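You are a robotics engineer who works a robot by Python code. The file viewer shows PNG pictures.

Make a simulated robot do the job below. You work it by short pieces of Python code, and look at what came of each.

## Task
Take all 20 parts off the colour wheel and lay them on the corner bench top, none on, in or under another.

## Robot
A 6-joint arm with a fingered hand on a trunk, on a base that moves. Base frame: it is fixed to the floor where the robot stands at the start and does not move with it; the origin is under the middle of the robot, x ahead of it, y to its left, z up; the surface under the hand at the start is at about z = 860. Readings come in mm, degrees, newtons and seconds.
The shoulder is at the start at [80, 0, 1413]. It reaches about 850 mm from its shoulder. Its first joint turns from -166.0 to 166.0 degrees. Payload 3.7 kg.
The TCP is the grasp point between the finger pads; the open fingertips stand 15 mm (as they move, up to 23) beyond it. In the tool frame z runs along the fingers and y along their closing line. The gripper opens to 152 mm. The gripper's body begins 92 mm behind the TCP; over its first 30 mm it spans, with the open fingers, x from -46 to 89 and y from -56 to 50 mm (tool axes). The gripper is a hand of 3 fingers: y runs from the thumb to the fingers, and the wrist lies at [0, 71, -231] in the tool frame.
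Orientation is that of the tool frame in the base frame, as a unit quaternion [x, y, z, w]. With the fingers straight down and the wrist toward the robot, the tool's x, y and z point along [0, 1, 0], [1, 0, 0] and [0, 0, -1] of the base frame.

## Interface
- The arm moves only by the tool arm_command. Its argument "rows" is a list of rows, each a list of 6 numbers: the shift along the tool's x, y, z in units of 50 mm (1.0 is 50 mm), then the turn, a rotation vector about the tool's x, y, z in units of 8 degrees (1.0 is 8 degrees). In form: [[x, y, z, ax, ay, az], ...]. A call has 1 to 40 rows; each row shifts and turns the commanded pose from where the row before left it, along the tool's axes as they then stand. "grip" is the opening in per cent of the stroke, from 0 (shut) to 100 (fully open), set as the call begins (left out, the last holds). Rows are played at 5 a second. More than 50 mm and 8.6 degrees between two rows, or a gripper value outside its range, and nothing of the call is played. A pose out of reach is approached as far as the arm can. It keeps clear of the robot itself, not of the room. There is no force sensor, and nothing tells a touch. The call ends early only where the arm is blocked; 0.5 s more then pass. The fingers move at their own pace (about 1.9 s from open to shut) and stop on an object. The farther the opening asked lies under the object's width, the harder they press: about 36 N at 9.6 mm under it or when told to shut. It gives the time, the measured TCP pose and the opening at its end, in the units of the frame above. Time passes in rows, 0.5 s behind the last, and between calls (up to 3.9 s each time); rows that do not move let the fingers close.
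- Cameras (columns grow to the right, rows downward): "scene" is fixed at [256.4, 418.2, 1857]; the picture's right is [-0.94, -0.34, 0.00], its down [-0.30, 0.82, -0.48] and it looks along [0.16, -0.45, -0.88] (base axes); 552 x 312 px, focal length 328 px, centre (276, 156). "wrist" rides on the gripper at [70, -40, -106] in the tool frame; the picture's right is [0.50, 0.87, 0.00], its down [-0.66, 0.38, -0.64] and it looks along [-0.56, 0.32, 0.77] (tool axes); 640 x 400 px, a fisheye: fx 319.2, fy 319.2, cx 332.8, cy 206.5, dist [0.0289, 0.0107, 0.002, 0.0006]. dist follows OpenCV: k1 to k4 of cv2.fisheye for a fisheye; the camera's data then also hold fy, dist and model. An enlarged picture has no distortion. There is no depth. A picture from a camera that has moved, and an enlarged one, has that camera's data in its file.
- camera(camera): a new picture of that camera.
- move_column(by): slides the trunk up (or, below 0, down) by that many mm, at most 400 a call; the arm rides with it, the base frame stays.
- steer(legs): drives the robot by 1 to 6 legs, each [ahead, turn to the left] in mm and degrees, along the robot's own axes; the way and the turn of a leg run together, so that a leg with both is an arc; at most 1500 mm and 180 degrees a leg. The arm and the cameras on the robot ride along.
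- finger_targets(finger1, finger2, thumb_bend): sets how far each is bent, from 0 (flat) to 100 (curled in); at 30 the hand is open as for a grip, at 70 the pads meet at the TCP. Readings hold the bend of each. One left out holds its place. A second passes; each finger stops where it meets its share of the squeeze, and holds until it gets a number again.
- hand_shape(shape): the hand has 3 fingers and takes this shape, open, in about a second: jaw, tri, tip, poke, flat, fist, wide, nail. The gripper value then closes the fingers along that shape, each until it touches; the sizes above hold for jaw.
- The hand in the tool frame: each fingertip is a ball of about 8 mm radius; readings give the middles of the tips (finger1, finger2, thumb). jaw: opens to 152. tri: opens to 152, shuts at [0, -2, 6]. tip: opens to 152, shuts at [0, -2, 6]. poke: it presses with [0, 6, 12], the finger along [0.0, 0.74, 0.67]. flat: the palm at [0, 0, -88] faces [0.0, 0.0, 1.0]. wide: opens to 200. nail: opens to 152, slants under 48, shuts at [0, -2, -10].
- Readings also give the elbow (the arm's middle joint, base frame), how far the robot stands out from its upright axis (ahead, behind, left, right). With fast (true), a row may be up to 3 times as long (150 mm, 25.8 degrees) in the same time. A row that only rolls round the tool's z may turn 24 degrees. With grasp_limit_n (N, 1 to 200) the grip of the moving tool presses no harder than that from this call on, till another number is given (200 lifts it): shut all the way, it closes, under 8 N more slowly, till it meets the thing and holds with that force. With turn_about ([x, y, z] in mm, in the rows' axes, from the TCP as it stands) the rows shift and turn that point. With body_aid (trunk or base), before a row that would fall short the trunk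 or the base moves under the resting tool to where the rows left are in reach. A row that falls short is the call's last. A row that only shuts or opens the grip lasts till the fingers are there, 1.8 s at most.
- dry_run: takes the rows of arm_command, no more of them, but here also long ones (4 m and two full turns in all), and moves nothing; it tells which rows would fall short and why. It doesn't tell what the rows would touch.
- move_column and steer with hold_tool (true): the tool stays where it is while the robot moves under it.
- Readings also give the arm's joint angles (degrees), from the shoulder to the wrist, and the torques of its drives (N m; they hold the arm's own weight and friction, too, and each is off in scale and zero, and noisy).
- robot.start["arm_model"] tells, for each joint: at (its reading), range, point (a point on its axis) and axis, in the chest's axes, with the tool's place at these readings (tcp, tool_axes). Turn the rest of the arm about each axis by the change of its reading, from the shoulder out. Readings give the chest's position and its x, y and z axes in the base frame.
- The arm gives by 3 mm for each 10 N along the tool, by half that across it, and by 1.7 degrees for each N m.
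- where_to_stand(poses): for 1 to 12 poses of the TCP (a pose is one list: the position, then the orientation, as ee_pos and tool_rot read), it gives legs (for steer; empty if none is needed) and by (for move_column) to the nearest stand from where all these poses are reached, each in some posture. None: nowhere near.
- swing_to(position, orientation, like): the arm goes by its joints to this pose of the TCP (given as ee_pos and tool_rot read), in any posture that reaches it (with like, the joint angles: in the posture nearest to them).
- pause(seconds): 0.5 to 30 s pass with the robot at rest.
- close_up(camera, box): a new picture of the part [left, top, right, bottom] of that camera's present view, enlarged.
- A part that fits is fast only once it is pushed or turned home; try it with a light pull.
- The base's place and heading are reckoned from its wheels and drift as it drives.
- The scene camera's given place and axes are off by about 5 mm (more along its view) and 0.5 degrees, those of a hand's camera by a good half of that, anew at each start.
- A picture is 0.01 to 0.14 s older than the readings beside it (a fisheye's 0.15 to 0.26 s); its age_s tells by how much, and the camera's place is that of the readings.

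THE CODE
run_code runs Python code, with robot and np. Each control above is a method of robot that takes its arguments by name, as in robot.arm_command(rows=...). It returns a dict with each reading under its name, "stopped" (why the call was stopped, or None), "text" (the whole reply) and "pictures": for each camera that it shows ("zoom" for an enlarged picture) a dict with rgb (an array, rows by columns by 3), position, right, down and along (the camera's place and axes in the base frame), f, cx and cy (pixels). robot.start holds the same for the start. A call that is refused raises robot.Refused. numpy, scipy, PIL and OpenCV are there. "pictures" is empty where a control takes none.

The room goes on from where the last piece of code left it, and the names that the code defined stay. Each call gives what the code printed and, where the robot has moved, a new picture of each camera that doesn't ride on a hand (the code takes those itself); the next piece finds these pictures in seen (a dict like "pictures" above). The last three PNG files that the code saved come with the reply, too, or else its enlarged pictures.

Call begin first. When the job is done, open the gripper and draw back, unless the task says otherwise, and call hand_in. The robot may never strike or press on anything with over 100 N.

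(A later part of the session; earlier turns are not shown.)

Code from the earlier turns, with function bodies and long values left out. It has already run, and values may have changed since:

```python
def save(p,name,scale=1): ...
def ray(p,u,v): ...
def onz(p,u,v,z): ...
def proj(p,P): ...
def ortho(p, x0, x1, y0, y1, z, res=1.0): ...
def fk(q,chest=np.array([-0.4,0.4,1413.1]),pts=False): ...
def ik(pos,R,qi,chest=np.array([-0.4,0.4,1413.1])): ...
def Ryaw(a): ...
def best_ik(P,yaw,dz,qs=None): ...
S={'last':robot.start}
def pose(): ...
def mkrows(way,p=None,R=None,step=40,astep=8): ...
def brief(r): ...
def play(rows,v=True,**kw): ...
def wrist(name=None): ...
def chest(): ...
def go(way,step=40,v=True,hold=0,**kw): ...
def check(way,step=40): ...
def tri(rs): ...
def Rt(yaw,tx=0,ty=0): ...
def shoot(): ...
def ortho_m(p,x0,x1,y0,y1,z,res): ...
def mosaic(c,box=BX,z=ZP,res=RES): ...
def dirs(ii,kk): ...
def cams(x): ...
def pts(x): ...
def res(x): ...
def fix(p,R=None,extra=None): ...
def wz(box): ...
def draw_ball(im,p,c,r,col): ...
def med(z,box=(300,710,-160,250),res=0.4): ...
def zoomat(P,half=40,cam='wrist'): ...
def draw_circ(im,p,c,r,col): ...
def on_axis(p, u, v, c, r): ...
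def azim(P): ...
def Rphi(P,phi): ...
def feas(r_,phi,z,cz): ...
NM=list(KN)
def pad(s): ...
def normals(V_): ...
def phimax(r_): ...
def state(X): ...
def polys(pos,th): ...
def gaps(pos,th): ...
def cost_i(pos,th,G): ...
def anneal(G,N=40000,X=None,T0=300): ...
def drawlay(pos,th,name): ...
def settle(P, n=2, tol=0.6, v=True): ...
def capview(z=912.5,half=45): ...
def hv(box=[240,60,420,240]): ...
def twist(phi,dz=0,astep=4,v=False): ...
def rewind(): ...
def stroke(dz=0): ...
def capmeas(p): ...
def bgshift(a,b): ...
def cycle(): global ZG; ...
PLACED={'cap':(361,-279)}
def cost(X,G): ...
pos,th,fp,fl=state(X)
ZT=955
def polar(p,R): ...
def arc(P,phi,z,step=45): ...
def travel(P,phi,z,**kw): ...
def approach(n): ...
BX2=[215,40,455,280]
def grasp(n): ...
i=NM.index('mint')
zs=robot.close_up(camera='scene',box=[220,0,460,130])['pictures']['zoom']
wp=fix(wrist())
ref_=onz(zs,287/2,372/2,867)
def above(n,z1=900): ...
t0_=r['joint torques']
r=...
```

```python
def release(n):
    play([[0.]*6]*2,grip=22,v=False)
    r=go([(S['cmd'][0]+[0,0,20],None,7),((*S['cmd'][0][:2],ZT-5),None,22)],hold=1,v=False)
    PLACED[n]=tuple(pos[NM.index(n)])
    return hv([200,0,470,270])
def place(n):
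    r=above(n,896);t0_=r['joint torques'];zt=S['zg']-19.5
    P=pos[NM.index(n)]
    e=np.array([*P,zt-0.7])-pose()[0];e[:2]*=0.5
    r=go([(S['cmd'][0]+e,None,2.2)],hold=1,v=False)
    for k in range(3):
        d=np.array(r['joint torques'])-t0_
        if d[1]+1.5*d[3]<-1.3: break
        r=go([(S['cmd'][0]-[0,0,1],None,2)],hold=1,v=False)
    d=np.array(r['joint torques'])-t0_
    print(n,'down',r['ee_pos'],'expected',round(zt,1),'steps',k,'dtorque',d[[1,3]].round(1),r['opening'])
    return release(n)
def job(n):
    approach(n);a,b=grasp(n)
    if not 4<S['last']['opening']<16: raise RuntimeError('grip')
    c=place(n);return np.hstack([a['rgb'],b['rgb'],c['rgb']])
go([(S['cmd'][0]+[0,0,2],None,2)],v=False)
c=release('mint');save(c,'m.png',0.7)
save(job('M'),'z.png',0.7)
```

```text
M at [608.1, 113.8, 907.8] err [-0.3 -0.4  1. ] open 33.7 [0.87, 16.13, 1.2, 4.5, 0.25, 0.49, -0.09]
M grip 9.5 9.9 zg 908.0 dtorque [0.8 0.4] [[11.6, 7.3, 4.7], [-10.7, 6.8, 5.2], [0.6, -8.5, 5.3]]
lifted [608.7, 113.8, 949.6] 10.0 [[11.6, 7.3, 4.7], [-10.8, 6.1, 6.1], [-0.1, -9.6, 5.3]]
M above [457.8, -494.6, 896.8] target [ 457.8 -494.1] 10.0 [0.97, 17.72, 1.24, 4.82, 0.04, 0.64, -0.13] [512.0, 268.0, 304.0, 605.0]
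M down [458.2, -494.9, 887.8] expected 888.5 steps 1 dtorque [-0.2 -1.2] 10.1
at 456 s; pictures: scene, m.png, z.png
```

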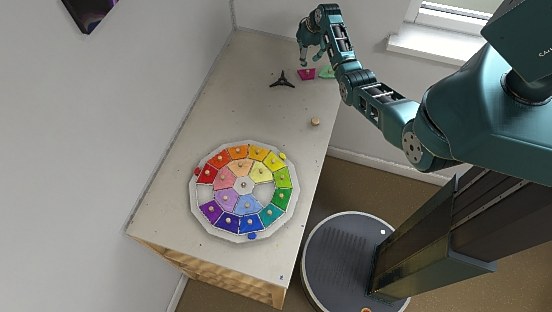

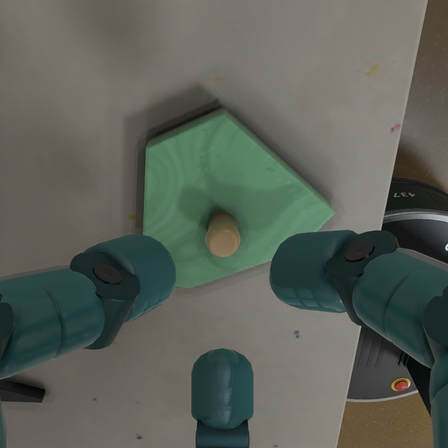

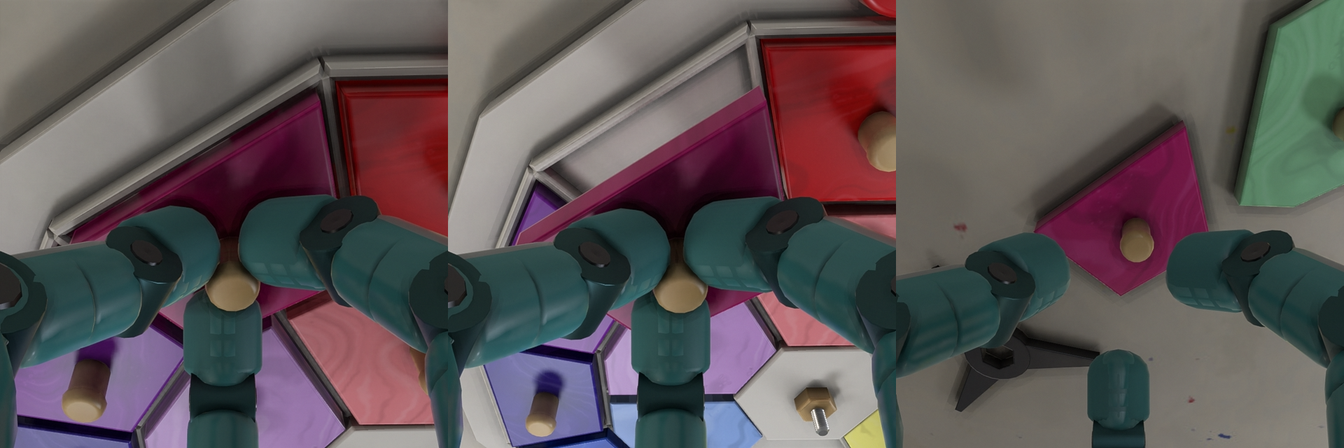

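```python
rows_=[]
try:
    for n in ['Y','pink','P']: rows_.append(job(n))
finally:
    if rows_: save(np.vstack(rows_),'z.png',0.6)
```

```text
Y at [441.9, -62.4, 906.6] err [-1.  -0.7 -0.2] open 32.9 [0.63, 9.76, 1.07, 3.6, 0.01, 0.66, 0.0]
Y grip 6.7 6.7 zg 906.5 dtorque [0.5 0.3] [[10.9, 4.9, 5.9], [-11.5, 6.4, 6.1], [0.1, -9.8, 6.0]]
lifted [441.4, -63.0, 949.7] 6.9 [[10.9, 4.9, 5.9], [-11.5, 6.4, 6.1], [0.1, -9.8, 6.0]]
Y above [349.2, -453.9, 896.2] target [ 349.2 -454.8] 6.6 [0.77, 15.1, 1.59, 4.53, 0.06, 0.68, -0.09] [403.0, 268.0, 304.0, 563.0]
Y down [350.1, -455.2, 888.3] expected 887.0 steps 0 dtorque [-1.8 -0.5] 7.2
pink at [574.3, 49.5, 905.5] err [ 0.2 -1.1 -1.3] open 34.8 [0.66, 14.25, 1.19, 3.97, -0.05, 0.67, -0.13]
pink grip 8.7 8.5 zg 905.2 dtorque [0.9 0.6] [[11.2, 7.3, 6.2], [-9.5, 6.2, 6.0], [-0.4, -10.5, 4.7]]
lifted [575.2, 51.1, 949.9] 8.6 [[11.2, 7.3, 6.2], [-9.5, 6.2, 6.0], [-0.4, -10.5, 4.7]]
pink above [434.2, -407.4, 895.2] target [ 433.7 -408.8] 8.1 [1.28, 16.31, 0.93, 4.43, 0.42, 0.38, -0.1] [506.0, 268.0, 304.0, 496.0]
pink down [433.6, -409.7, 887.6] expected 885.7 steps 0 dtorque [-2.4 -0.9] 8.0
P at [560.9, 157.6, 907.1] err [-0.4 -0.9  0.3] open 33.2 [0.63, 13.71, 0.97, 4.08, 0.04, 0.66, -0.13]
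P grip 9.9 9.8 zg 906.8 dtorque [0.4 0.4] [[11.1, 6.0, 6.0], [-10.6, 5.7, 5.4], [1.0, -11.9, 6.1]]
lifted [558.5, 157.4, 949.7] 9.8 [[11.1, 6.0, 6.0], [-10.6, 5.7, 5.4], [1.0, -11.9, 6.1]]
P above [345.7, -362.0, 896.7] target [ 345.7 -362.6] 9.4 [1.09, 12.1, 1.01, 4.27, 0.19, 0.57, -0.15] [406.0, 268.0, 304.0, 469.0]
P down [344.4, -364.2, 888.0] expected 887.3 steps 0 dtorque [-1.3 -0.5] 9.9
at 522 s; pictures: scene, z.png
```

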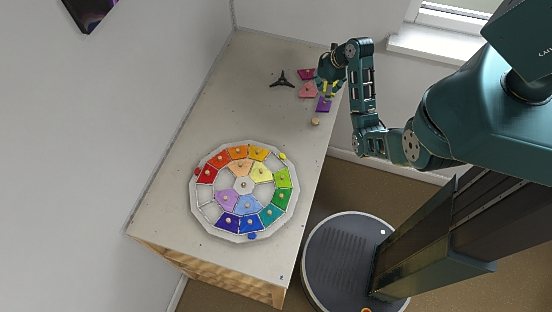

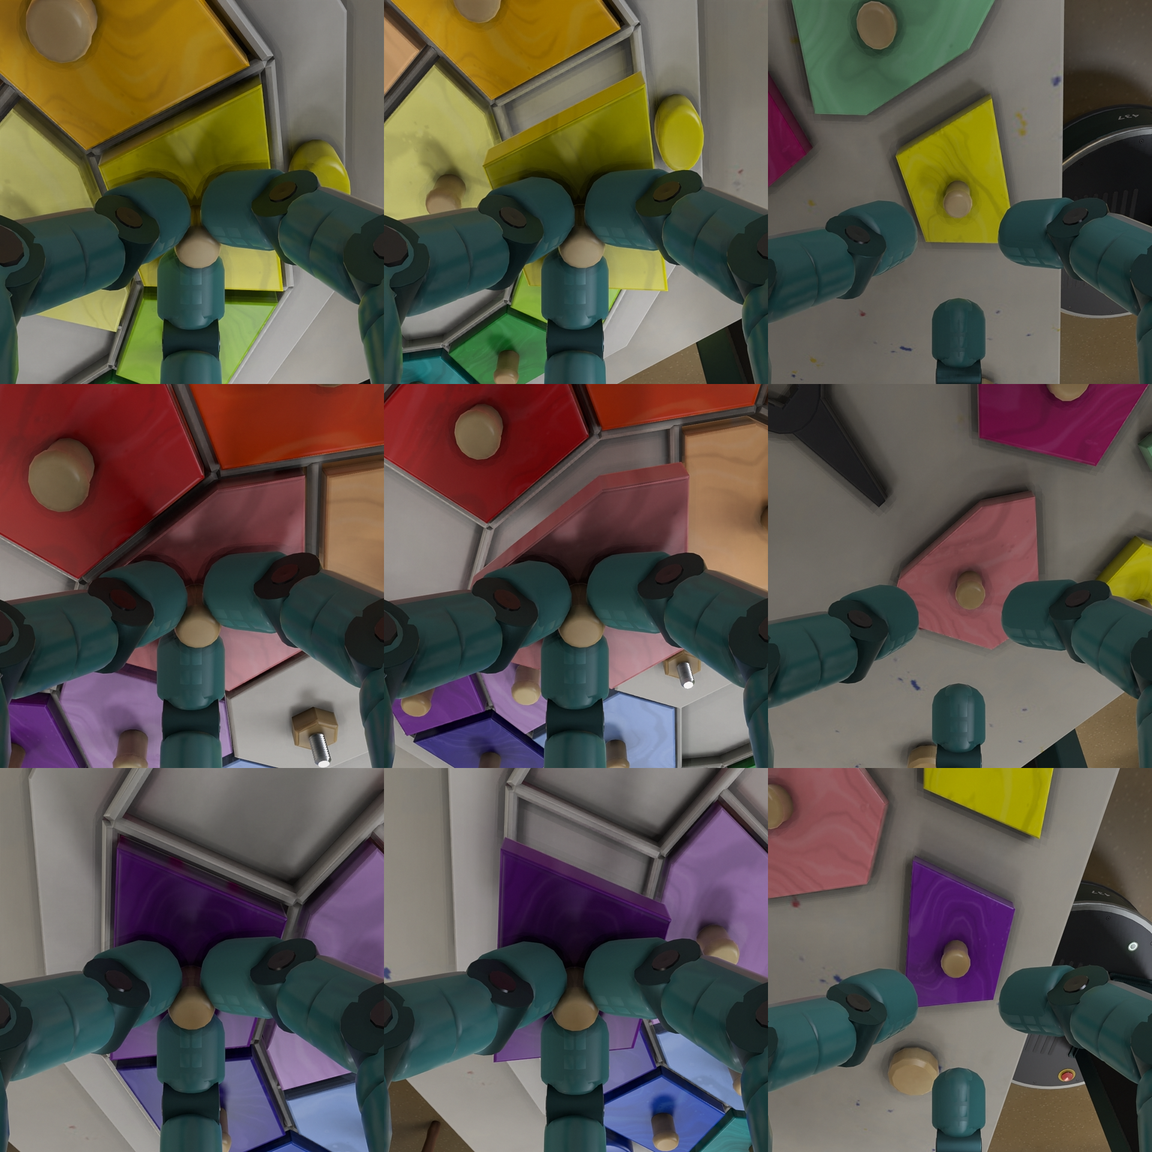

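```python
def place(n):
    r=above(n,896);t0_=r['joint torques'];zt=0.3*(S['zg']-19.2)+0.7*887.9
    P=pos[NM.index(n)]
    e=np.array([*P,zt-0.7])-pose()[0];e[:2]*=0.5
    r=go([(S['cmd'][0]+e,None,2.2)],hold=1,v=False)
    for k in range(3):
        d=np.array(r['joint torques'])-t0_
        if d[1]+1.5*d[3]<-1.3: break
        r=go([(S['cmd'][0]-[0,0,1],None,2)],hold=1,v=False)
    d=np.array(r['joint torques'])-t0_
    print(n,'down',r['ee_pos'],'expected',round(zt,1),'steps',k,'dtorque',d[[1,3]].round(1),r['opening'])
    return release(n)
def jobs(ns):
    rows_=[]
    try:
        for n in ns: rows_.append(job(n))
    finally:
        if rows_: save(np.vstack(rows_),'z.png',0.5)
jobs(['B','RO','I','peach'])
```

```text
B at [437.3, 154.5, 906.0] err [ 1.  -0.2 -0.8] open 34.5 [0.73, 10.14, 1.16, 4.14, 0.23, 0.53, -0.09]
B grip 8.4 9.2 zg 906.0 dtorque [ 0.4 -0.1] [[10.6, 6.7, 6.7], [-10.4, 6.2, 5.3], [0.1, -11.1, 6.0]]
lifted [436.9, 154.5, 948.1] 9.2 [[10.6, 6.7, 6.7], [-10.4, 6.2, 5.3], [0.1, -11.1, 6.0]]
B above [601.4, -337.8, 896.3] target [ 599.6 -337. ] 8.8 [0.56, 18.24, 1.16, 4.94, 0.13, 0.59, -0.05] [661.0, 268.0, 304.0, 439.0]
B down [600.9, -337.1, 888.4] expected 887.6 steps 0 dtorque [-0.7 -0.4] 8.8
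RO at [613.2, -11.2, 906.7] err [ 1.  -0.4 -0.1] open 32.8 [0.99, 15.11, 0.98, 4.45, 0.26, 0.49, -0.08]
RO grip 7.7 7.9 zg 906.0 dtorque [ 0.3 -0. ] [[10.8, 6.8, 6.7], [-11.1, 6.9, 5.6], [0.7, -10.1, 3.9]]
lifted [612.4, -10.2, 948.5] 7.7 [[10.8, 6.8, 6.7], [-11.1, 6.9, 5.6], [0.7, -10.1, 3.9]]
RO above [509.7, -342.1, 895.3] target [ 509.4 -343.5] 6.8 [1.06, 15.7, 1.34, 4.8, 0.23, 0.56, -0.12] [568.0, 268.0, 304.0, 442.0]
RO down [509.5, -343.4, 887.4] expected 887.6 steps 0 dtorque [-0.8 -0.8] 6.8
I at [498.2, 172.4, 906.4] err [-0.1 -0.9 -0.4] open 33.4 [0.69, 12.2, 1.28, 4.37, -0.01, 0.66, -0.07]
I grip 8.6 8.7 zg 906.2 dtorque [0.7 0.1] [[10.1, 6.2, 6.1], [-10.9, 7.0, 5.6], [0.4, -11.6, 6.1]]
lifted [497.7, 173.1, 950.4] 8.7 [[10.1, 6.2, 6.1], [-10.9, 7.0, 5.6], [0.4, -11.6, 6.1]]
I above [418.6, -317.6, 896.1] target [ 418.7 -318.7] 8.2 [0.87, 12.24, 1.16, 4.36, 0.1, 0.69, -0.11] [479.0, 268.0, 304.0, 425.0]
I down [419.6, -319.7, 888.3] expected 887.6 steps 0 dtorque [-1.  -1.3] 8.6
peach at [540.4, -12.5, 907.3] err [0.4 0.3 0.5] open 32.7 [0.89, 13.12, 1.39, 3.87, 0.2, 0.52, -0.08]
peach grip 9.1 9.1 zg 907.2 dtorque [0.7 0.4] [[11.1, 5.6, 6.9], [-11.6, 6.9, 6.0], [0.1, -10.4, 4.0]]
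lifted [541.3, -11.9, 948.3] 8.7 [[11.1, 5.6, 6.9], [-11.6, 6.9, 6.0], [0.1, -10.4, 4.0]]
peach above [642.8, -264.9, 896.9] target [ 642.  -266.4] 9.2 [1.02, 18.28, 1.02, 4.63, 0.11, 0.5, -0.12] [702.0, 268.0, 304.0, 361.0]
peach down [642.0, -266.8, 886.8] expected 887.9 steps 2 dtorque [-1.2 -1. ] 9.0
at 606 s; pictures: scene, z.png
```

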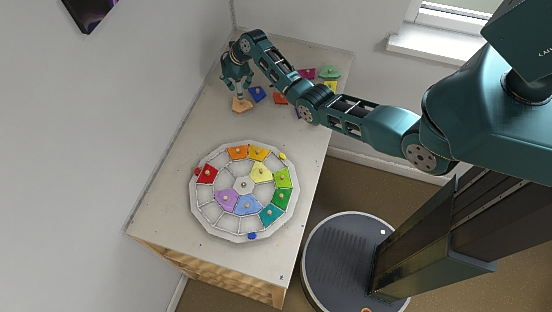

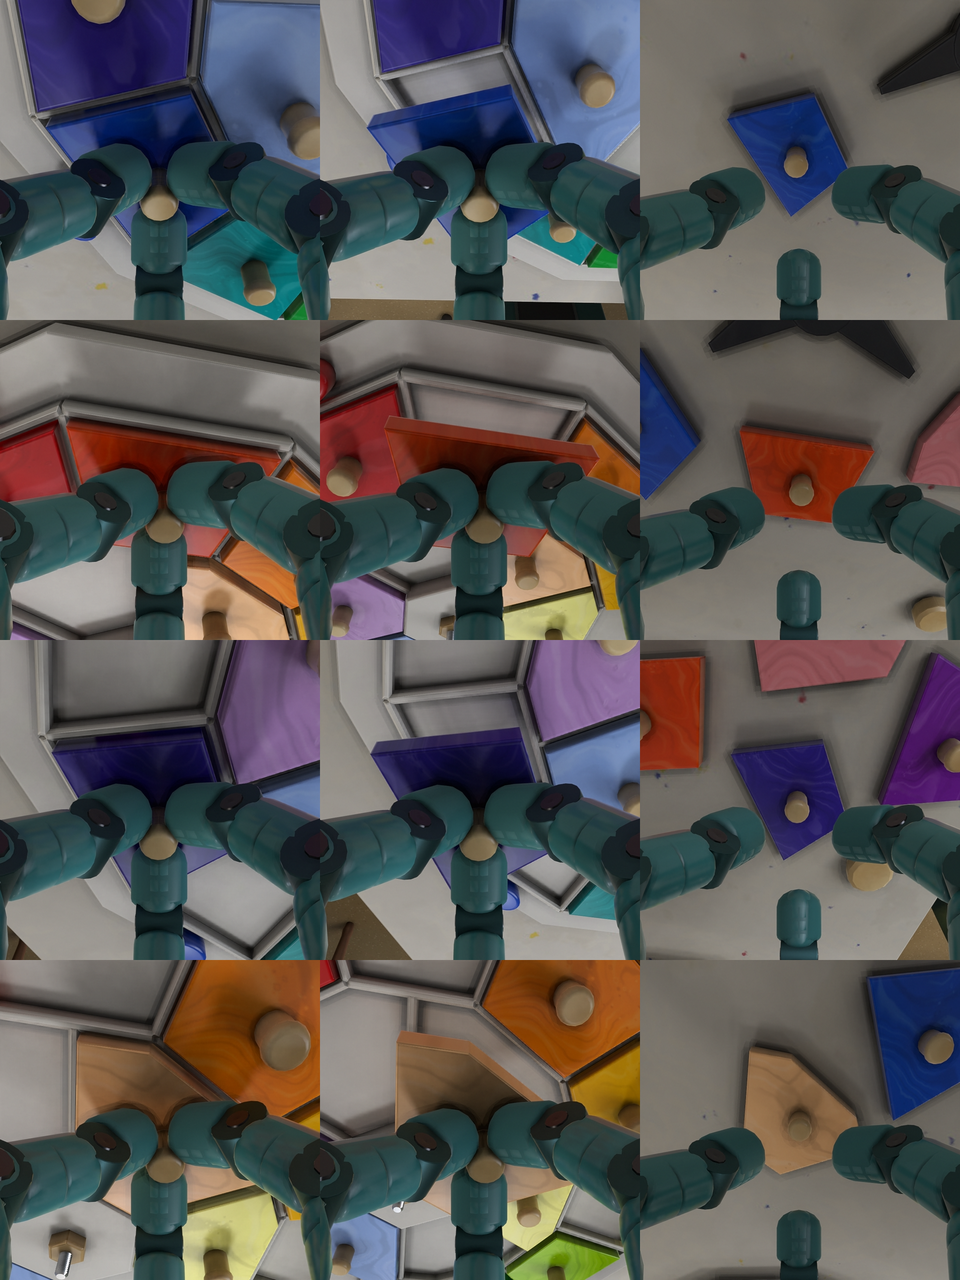

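```python
jobs(['T','YO','YG','ly'])
```

```text
T at [391.6, 107.6, 907.1] err [-0.4  0.   0.3] open 34.6 [0.95, 7.42, 1.25, 3.88, 0.06, 0.7, -0.1]
T grip 11.5 11.5 zg 907.1 dtorque [0.9 0.1] [[10.4, 6.8, 4.5], [-11.4, 6.0, 4.9], [-0.3, -12.5, 6.1]]
lifted [391.6, 108.5, 949.1] 11.7 [[10.4, 6.8, 4.5], [-11.4, 6.0, 4.9], [-0.3, -12.5, 6.1]]
T above [543.7, -267.3, 896.1] target [ 543.8 -267.9] 11.3 [0.92, 15.98, 0.79, 4.93, 0.47, 0.24, -0.09] [649.0, 268.0, 304.0, 374.0]
T down [544.2, -267.2, 886.1] expected 887.9 steps 0 dtorque [-0.3 -1.1] 11.4
YO at [504.7, -76.4, 905.9] err [-1.2  0.1 -0.9] open 33.6 [1.24, 12.81, 1.16, 3.51, 0.34, 0.56, -0.16]
YO grip 7.8 7.7 zg 905.9 dtorque [ 1.4 -0.2] [[8.9, 5.1, 5.0], [-14.0, 7.9, 5.9], [-0.2, -8.2, 5.8]]
lifted [503.8, -76.6, 948.8] 7.2 [[8.9, 5.1, 5.0], [-14.0, 7.9, 5.9], [-0.2, -8.2, 5.8]]
YO above [460.2, -259.2, 896.9] target [ 461.5 -260.2] 7.1 [1.16, 12.1, 0.99, 4.4, 0.2, 0.64, -0.07] [519.0, 268.0, 304.0, 358.0]
YO down [461.1, -261.0, 887.0] expected 887.5 steps 1 dtorque [-0.6 -1.1] 7.4
YG at [395.7, -17.3, 907.0] err [-0.1  0.1  0.2] open 33.9 [0.7, 7.07, 0.98, 3.95, 0.01, 0.74, -0.15]
YG grip 8.3 8.4 zg 906.6 dtorque [ 0.3 -0.6] [[9.0, 4.6, 7.0], [-11.1, 7.4, 6.2], [-0.1, -11.0, 4.8]]
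lifted [395.4, -17.8, 949.8] 8.4 [[8.9, 5.8, 6.3], [-11.1, 7.4, 6.2], [-0.1, -11.0, 4.8]]
YG above [338.8, -214.3, 896.0] target [ 337.8 -215.7] 8.0 [0.63, 8.42, 1.13, 3.99, 0.04, 0.65, -0.1] [399.0, 268.0, 304.0, 320.0]
YG down [338.3, -216.6, 887.2] expected 887.8 steps 0 dtorque [-0.5 -0.8] 8.0
ly at [468.7, -15.4, 906.3] err [ 0.7 -0.4 -0.5] open 33.4 [0.77, 10.18, 1.28, 3.8, 0.22, 0.55, -0.11]
ly grip 9.1 9.2 zg 906.0 dtorque [ 0.1 -0. ] [[8.7, 4.7, 6.3], [-13.2, 6.9, 6.4], [0.1, -9.7, 4.6]]
lifted [469.4, -14.8, 950.8] 9.2 [[8.7, 4.7, 6.3], [-13.2, 6.9, 6.4], [0.1, -9.7, 4.6]]
ly above [682.0, -155.1, 896.8] target [ 682.3 -155.4] 8.6 [0.79, 19.14, 1.0, 4.52, 0.2, 0.64, -0.07] [758.0, 268.0, 304.0, 304.0]
ly down [682.1, -154.4, 886.8] expected 887.6 steps 0 dtorque [-1.7 -0.2] 9.3
at 685 s; pictures: scene, z.png
```

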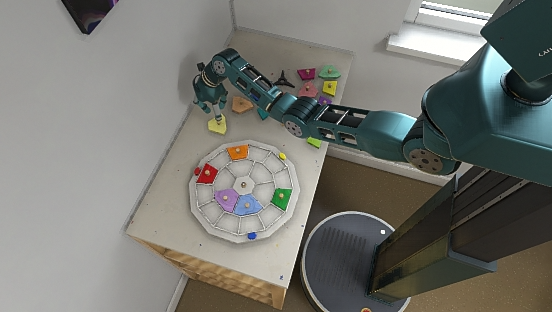

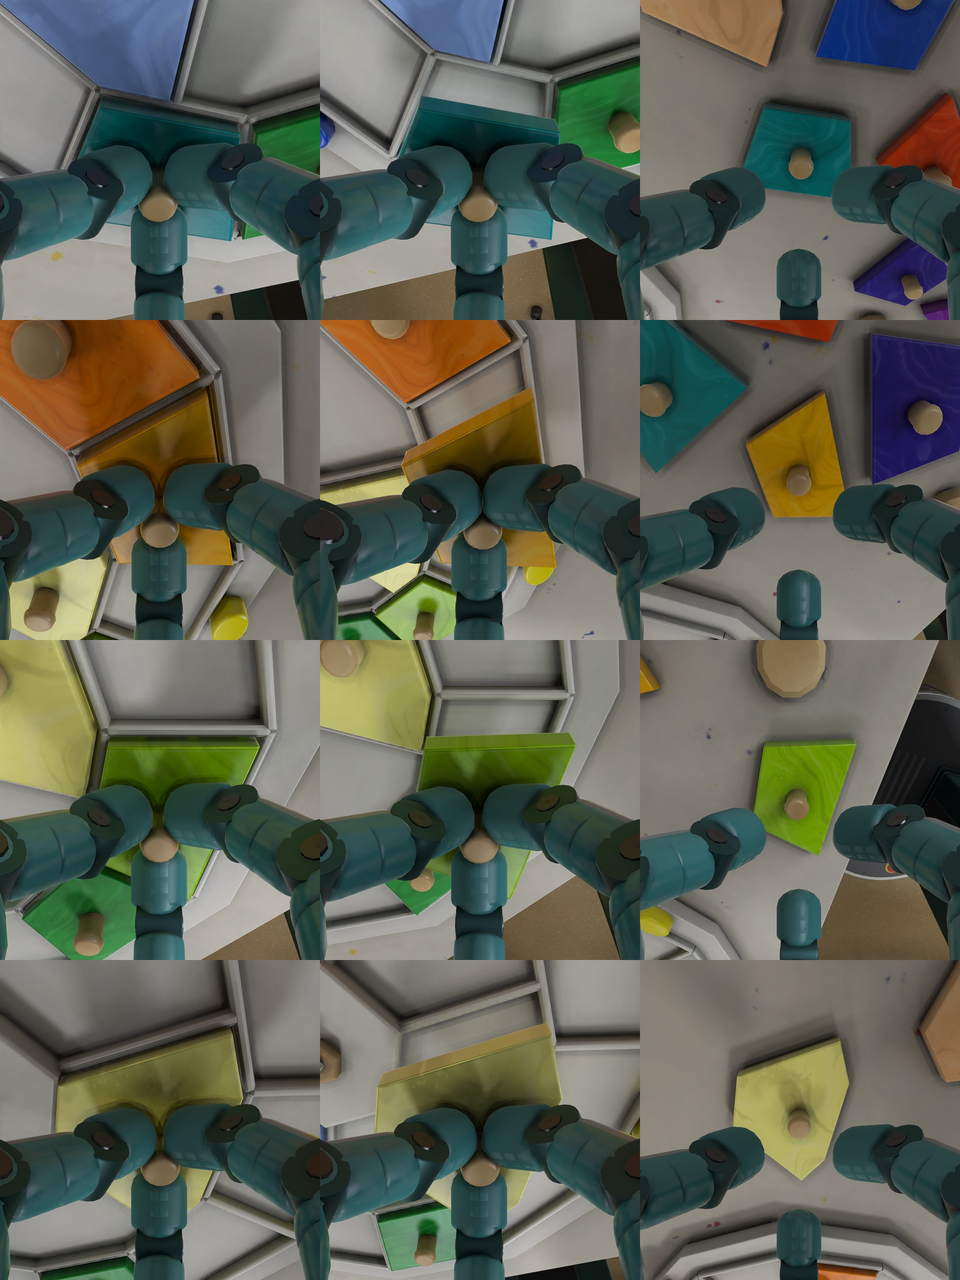

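```python
jobs(['lb','R','G'])
for n in ['O','lilac','ly']:
    i=NM.index(n);print(n,pos[i],fp[i],fl[i],azim(pos[i]))
```

```text
lb at [464.9, 108.8, 907.2] err [ 0.7 -0.8  0.4] open 33.5 [0.93, 10.83, 0.68, 3.59, 0.24, 0.46, -0.09]
lb grip 10.2 10.2 zg 907.2 dtorque [ 0.3 -0. ] [[9.3, 5.1, 4.5], [-11.6, 7.4, 6.5], [0.5, -10.7, 5.8]]
lifted [465.1, 109.4, 949.1] 10.2 [[9.3, 5.1, 4.5], [-11.6, 7.4, 6.5], [0.5, -10.7, 5.8]]
lb above [596.4, -178.5, 896.1] target [ 596.9 -178.7] 9.4 [0.72, 15.86, 1.07, 4.69, 0.23, 0.57, -0.08] [679.0, 268.0, 304.0, 304.0]
lb down [596.6, -178.3, 887.8] expected 887.9 steps 1 dtorque [-1.4 -0.7] 9.7
R at [626.1, 51.9, 906.3] err [-0.9 -0.3 -0.5] open 33.1 [0.67, 16.07, 0.85, 4.17, 0.07, 0.59, -0.09]
R grip 7.2 7.4 zg 906.2 dtorque [-0.3  0.5] [[12.3, 7.2, 6.3], [-10.3, 6.0, 6.9], [-0.3, -9.6, 6.3]]
lifted [627.4, 51.9, 950.3] 7.1 [[12.1, 6.8, 7.0], [-10.3, 6.0, 6.9], [0.2, -11.1, 6.2]]
R above [502.7, -188.9, 896.6] target [ 502.6 -188.9] 7.7 [1.0, 12.78, 1.31, 4.25, 0.16, 0.59, -0.06] [577.0, 268.0, 304.0, 304.0]
R down [502.5, -187.7, 888.1] expected 887.6 steps 0 dtorque [-0.2 -0.8] 8.0
G at [377.6, 44.7, 906.2] err [ 0.4  0.1 -0.6] open 34.4 [1.0, 7.55, 1.21, 3.53, 0.12, 0.69, -0.12]
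G grip 8.2 8.3 zg 906.0 dtorque [-0.2 -0. ] [[9.0, 4.5, 6.0], [-12.3, 6.4, 6.3], [0.0, -11.3, 5.0]]
lifted [377.5, 43.4, 950.3] 8.3 [[9.0, 4.5, 6.0], [-12.3, 6.4, 6.3], [0.0, -11.3, 5.0]]
G above [433.2, -177.8, 896.6] target [ 431.5 -179.6] 7.9 [0.84, 10.21, 1.3, 3.9, 0.22, 0.58, -0.11] [518.0, 268.0, 304.0, 304.0]
G down [431.9, -179.5, 886.9] expected 887.6 steps 2 dtorque [-1.3 -0.8] 7.8
O [697.87 -71.59] 65.28487839437291 17.34097470211105 -6.609412538876388
lilac [ 354.32 -133.32] 39.04676831897375 30.805708990194454 -25.919824335465215
ly [ 682.28 -155.39] 47.152282158123 26.716132695759597 -14.467448954644418
at 746 s; pictures: scene, z.png
```

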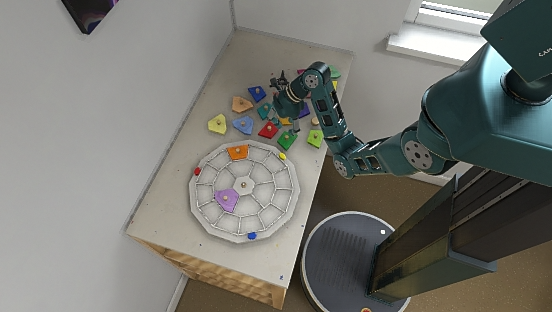

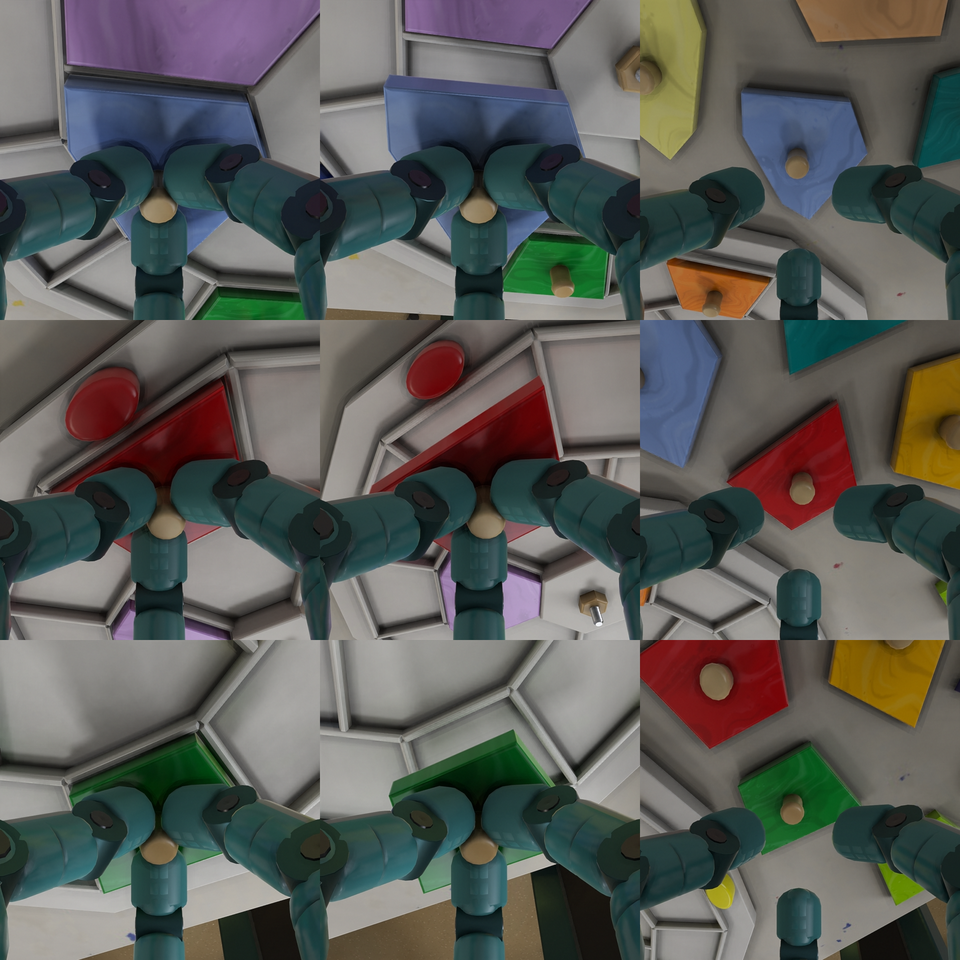

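```python
jobs(['O','lilac'])
```

```text
O at [569.4, -58.4, 906.5] err [ 1.5 -0.5 -0.3] open 32.8 [0.5, 14.89, 1.28, 3.84, 0.36, 0.39, -0.06]
O grip 8.2 8.1 zg 906.5 dtorque [-0.8 -0.2] [[10.5, 5.9, 5.4], [-13.3, 6.8, 6.6], [-0.4, -8.4, 5.1]]
lifted [567.7, -58.4, 951.1] 7.6 [[10.5, 5.9, 5.4], [-13.3, 6.8, 6.6], [-0.4, -8.4, 5.1]]
O above [698.7, -70.5, 895.7] target [697.9 -71.6] 8.7 [1.03, 17.87, 1.1, 4.89, 0.01, 0.68, -0.02] [772.0, 268.0, 304.0, 304.0]
O down [697.9, -72.1, 886.5] expected 887.7 steps 1 dtorque [-1.  -0.8] 6.9
lilac at [536.3, 112.4, 905.6] err [ 0.1  0.6 -1.2] open 33.7 [0.99, 13.77, 1.08, 4.23, 0.28, 0.61, -0.16]
lilac grip 10.0 10.1 zg 905.3 dtorque [1.  0.2] [[11.8, 6.5, 5.3], [-9.7, 6.1, 4.9], [-0.4, -10.8, 5.0]]
lifted [536.4, 112.2, 949.9] 10.1 [[11.8, 6.5, 5.3], [-9.7, 6.1, 4.9], [-0.4, -10.8, 5.0]]
lilac above [353.8, -132.6, 896.0] target [ 354.3 -133.3] 10.0 [1.33, 6.64, 0.99, 4.05, 0.07, 0.69, -0.08] [420.0, 268.0, 304.0, 304.0]
lilac down [355.0, -133.6, 886.9] expected 887.4 steps 1 dtorque [-1.  -1.3] 10.1
at 786 s; pictures: scene, z.png
```

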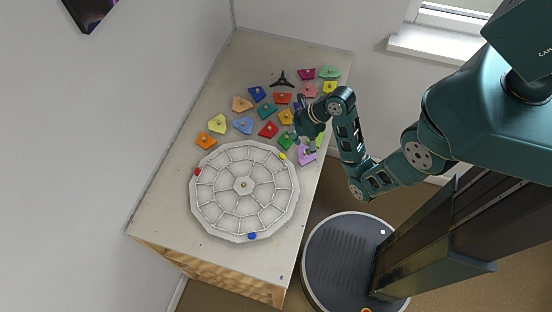

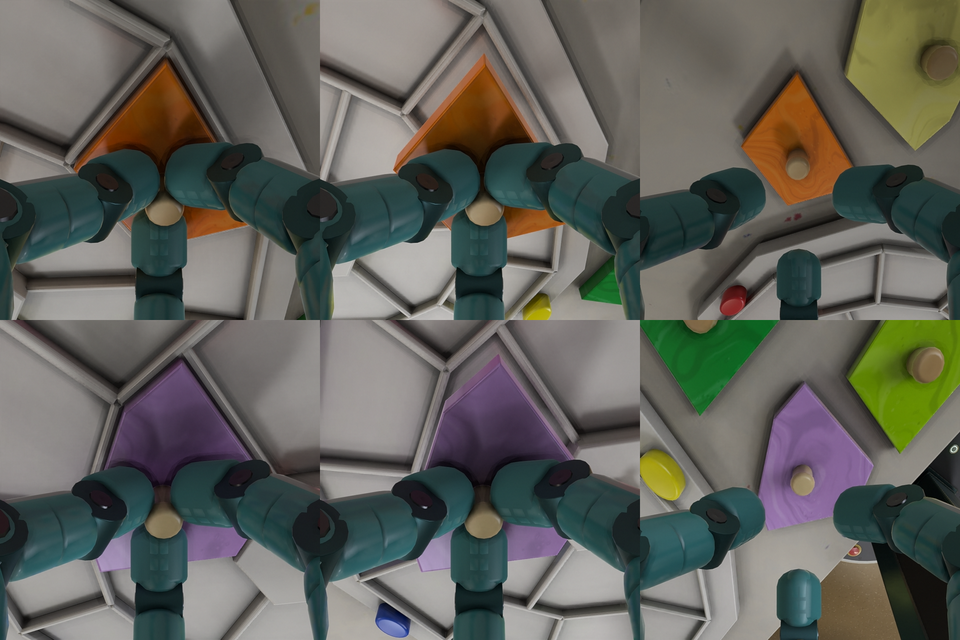

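```python
travel((470,-40),22,1000)
r=robot.move_column(by=100);S['last']=r;S['cmd']=(S['cmd'][0]+[0,0,100],S['cmd'][1])
r=play([[0.]*6],grip=100,grasp_limit_n=200)
w=wrist('w.png')
r=travel((380,300),22,1100,hold=3);brief(r)
zs=robot.close_up(camera='scene',box=[175,50,360,180])['pictures']['zoom'];save(zs,'s.png',2.2)
za=[robot.close_up(camera='scene',box=b)['pictures']['zoom'] for b in ([175,160,305,250],[180,105,270,165],[260,105,345,175],[220,60,295,115],[280,55,355,115])]
im,m=mosaic(dict(zs=[zs]+za),(240,830,-680,300),869,0.7);save(im,'o.png')
```

```text
t 790.6 pos [467.1, -39.3, 1099.8] yaw -164.5 z-axis [   -3.     2. -1000.] open 151.1 q [10.5, 24.0, 0.0, 127.8, 18.1, -113.9, 167.2]  
t 793.6 pos [380.8, 302.3, 1100.0] yaw -114.0 z-axis [    3.    -3. -1000.] open 151.2 q [-41.2, 27.9, 0.0, 119.5, 16.5, -109.4, 165.9]
at 794 s; pictures: scene, w.png, s.png, o.png
```

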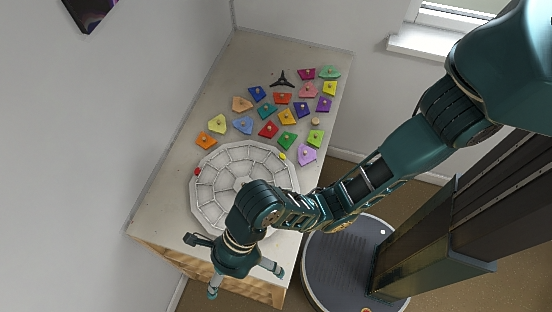

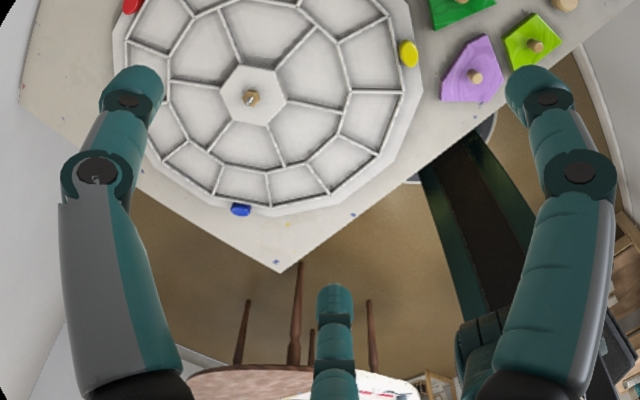

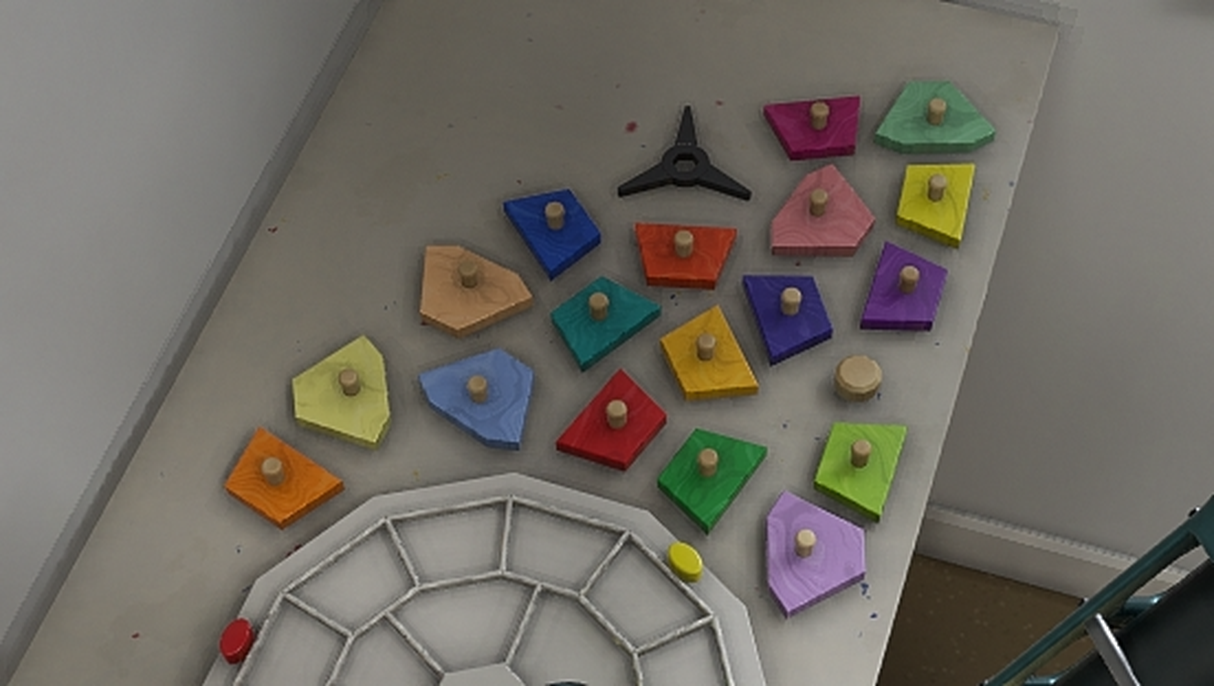

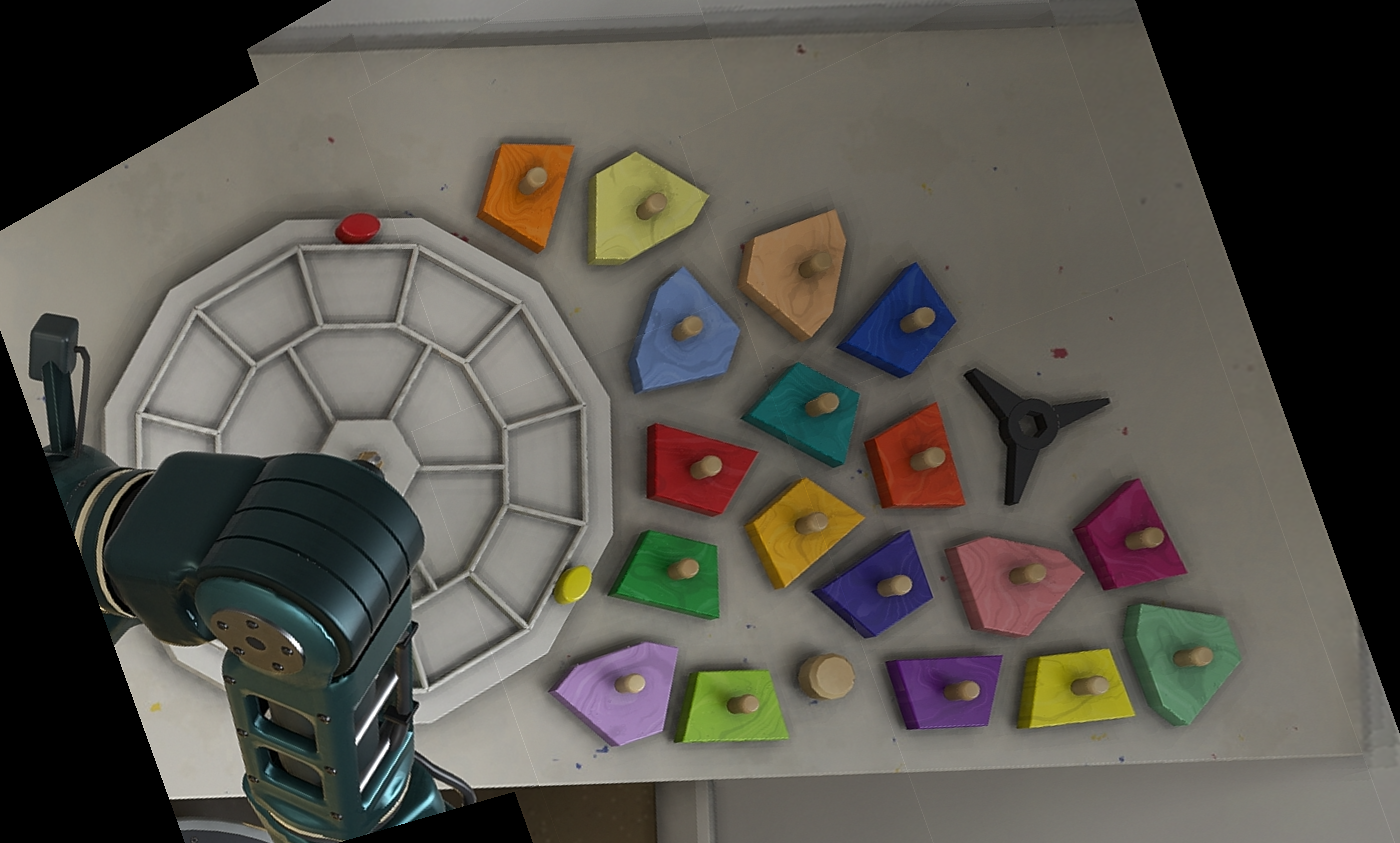

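Request:
hand_in()

```text
Handed in.
```

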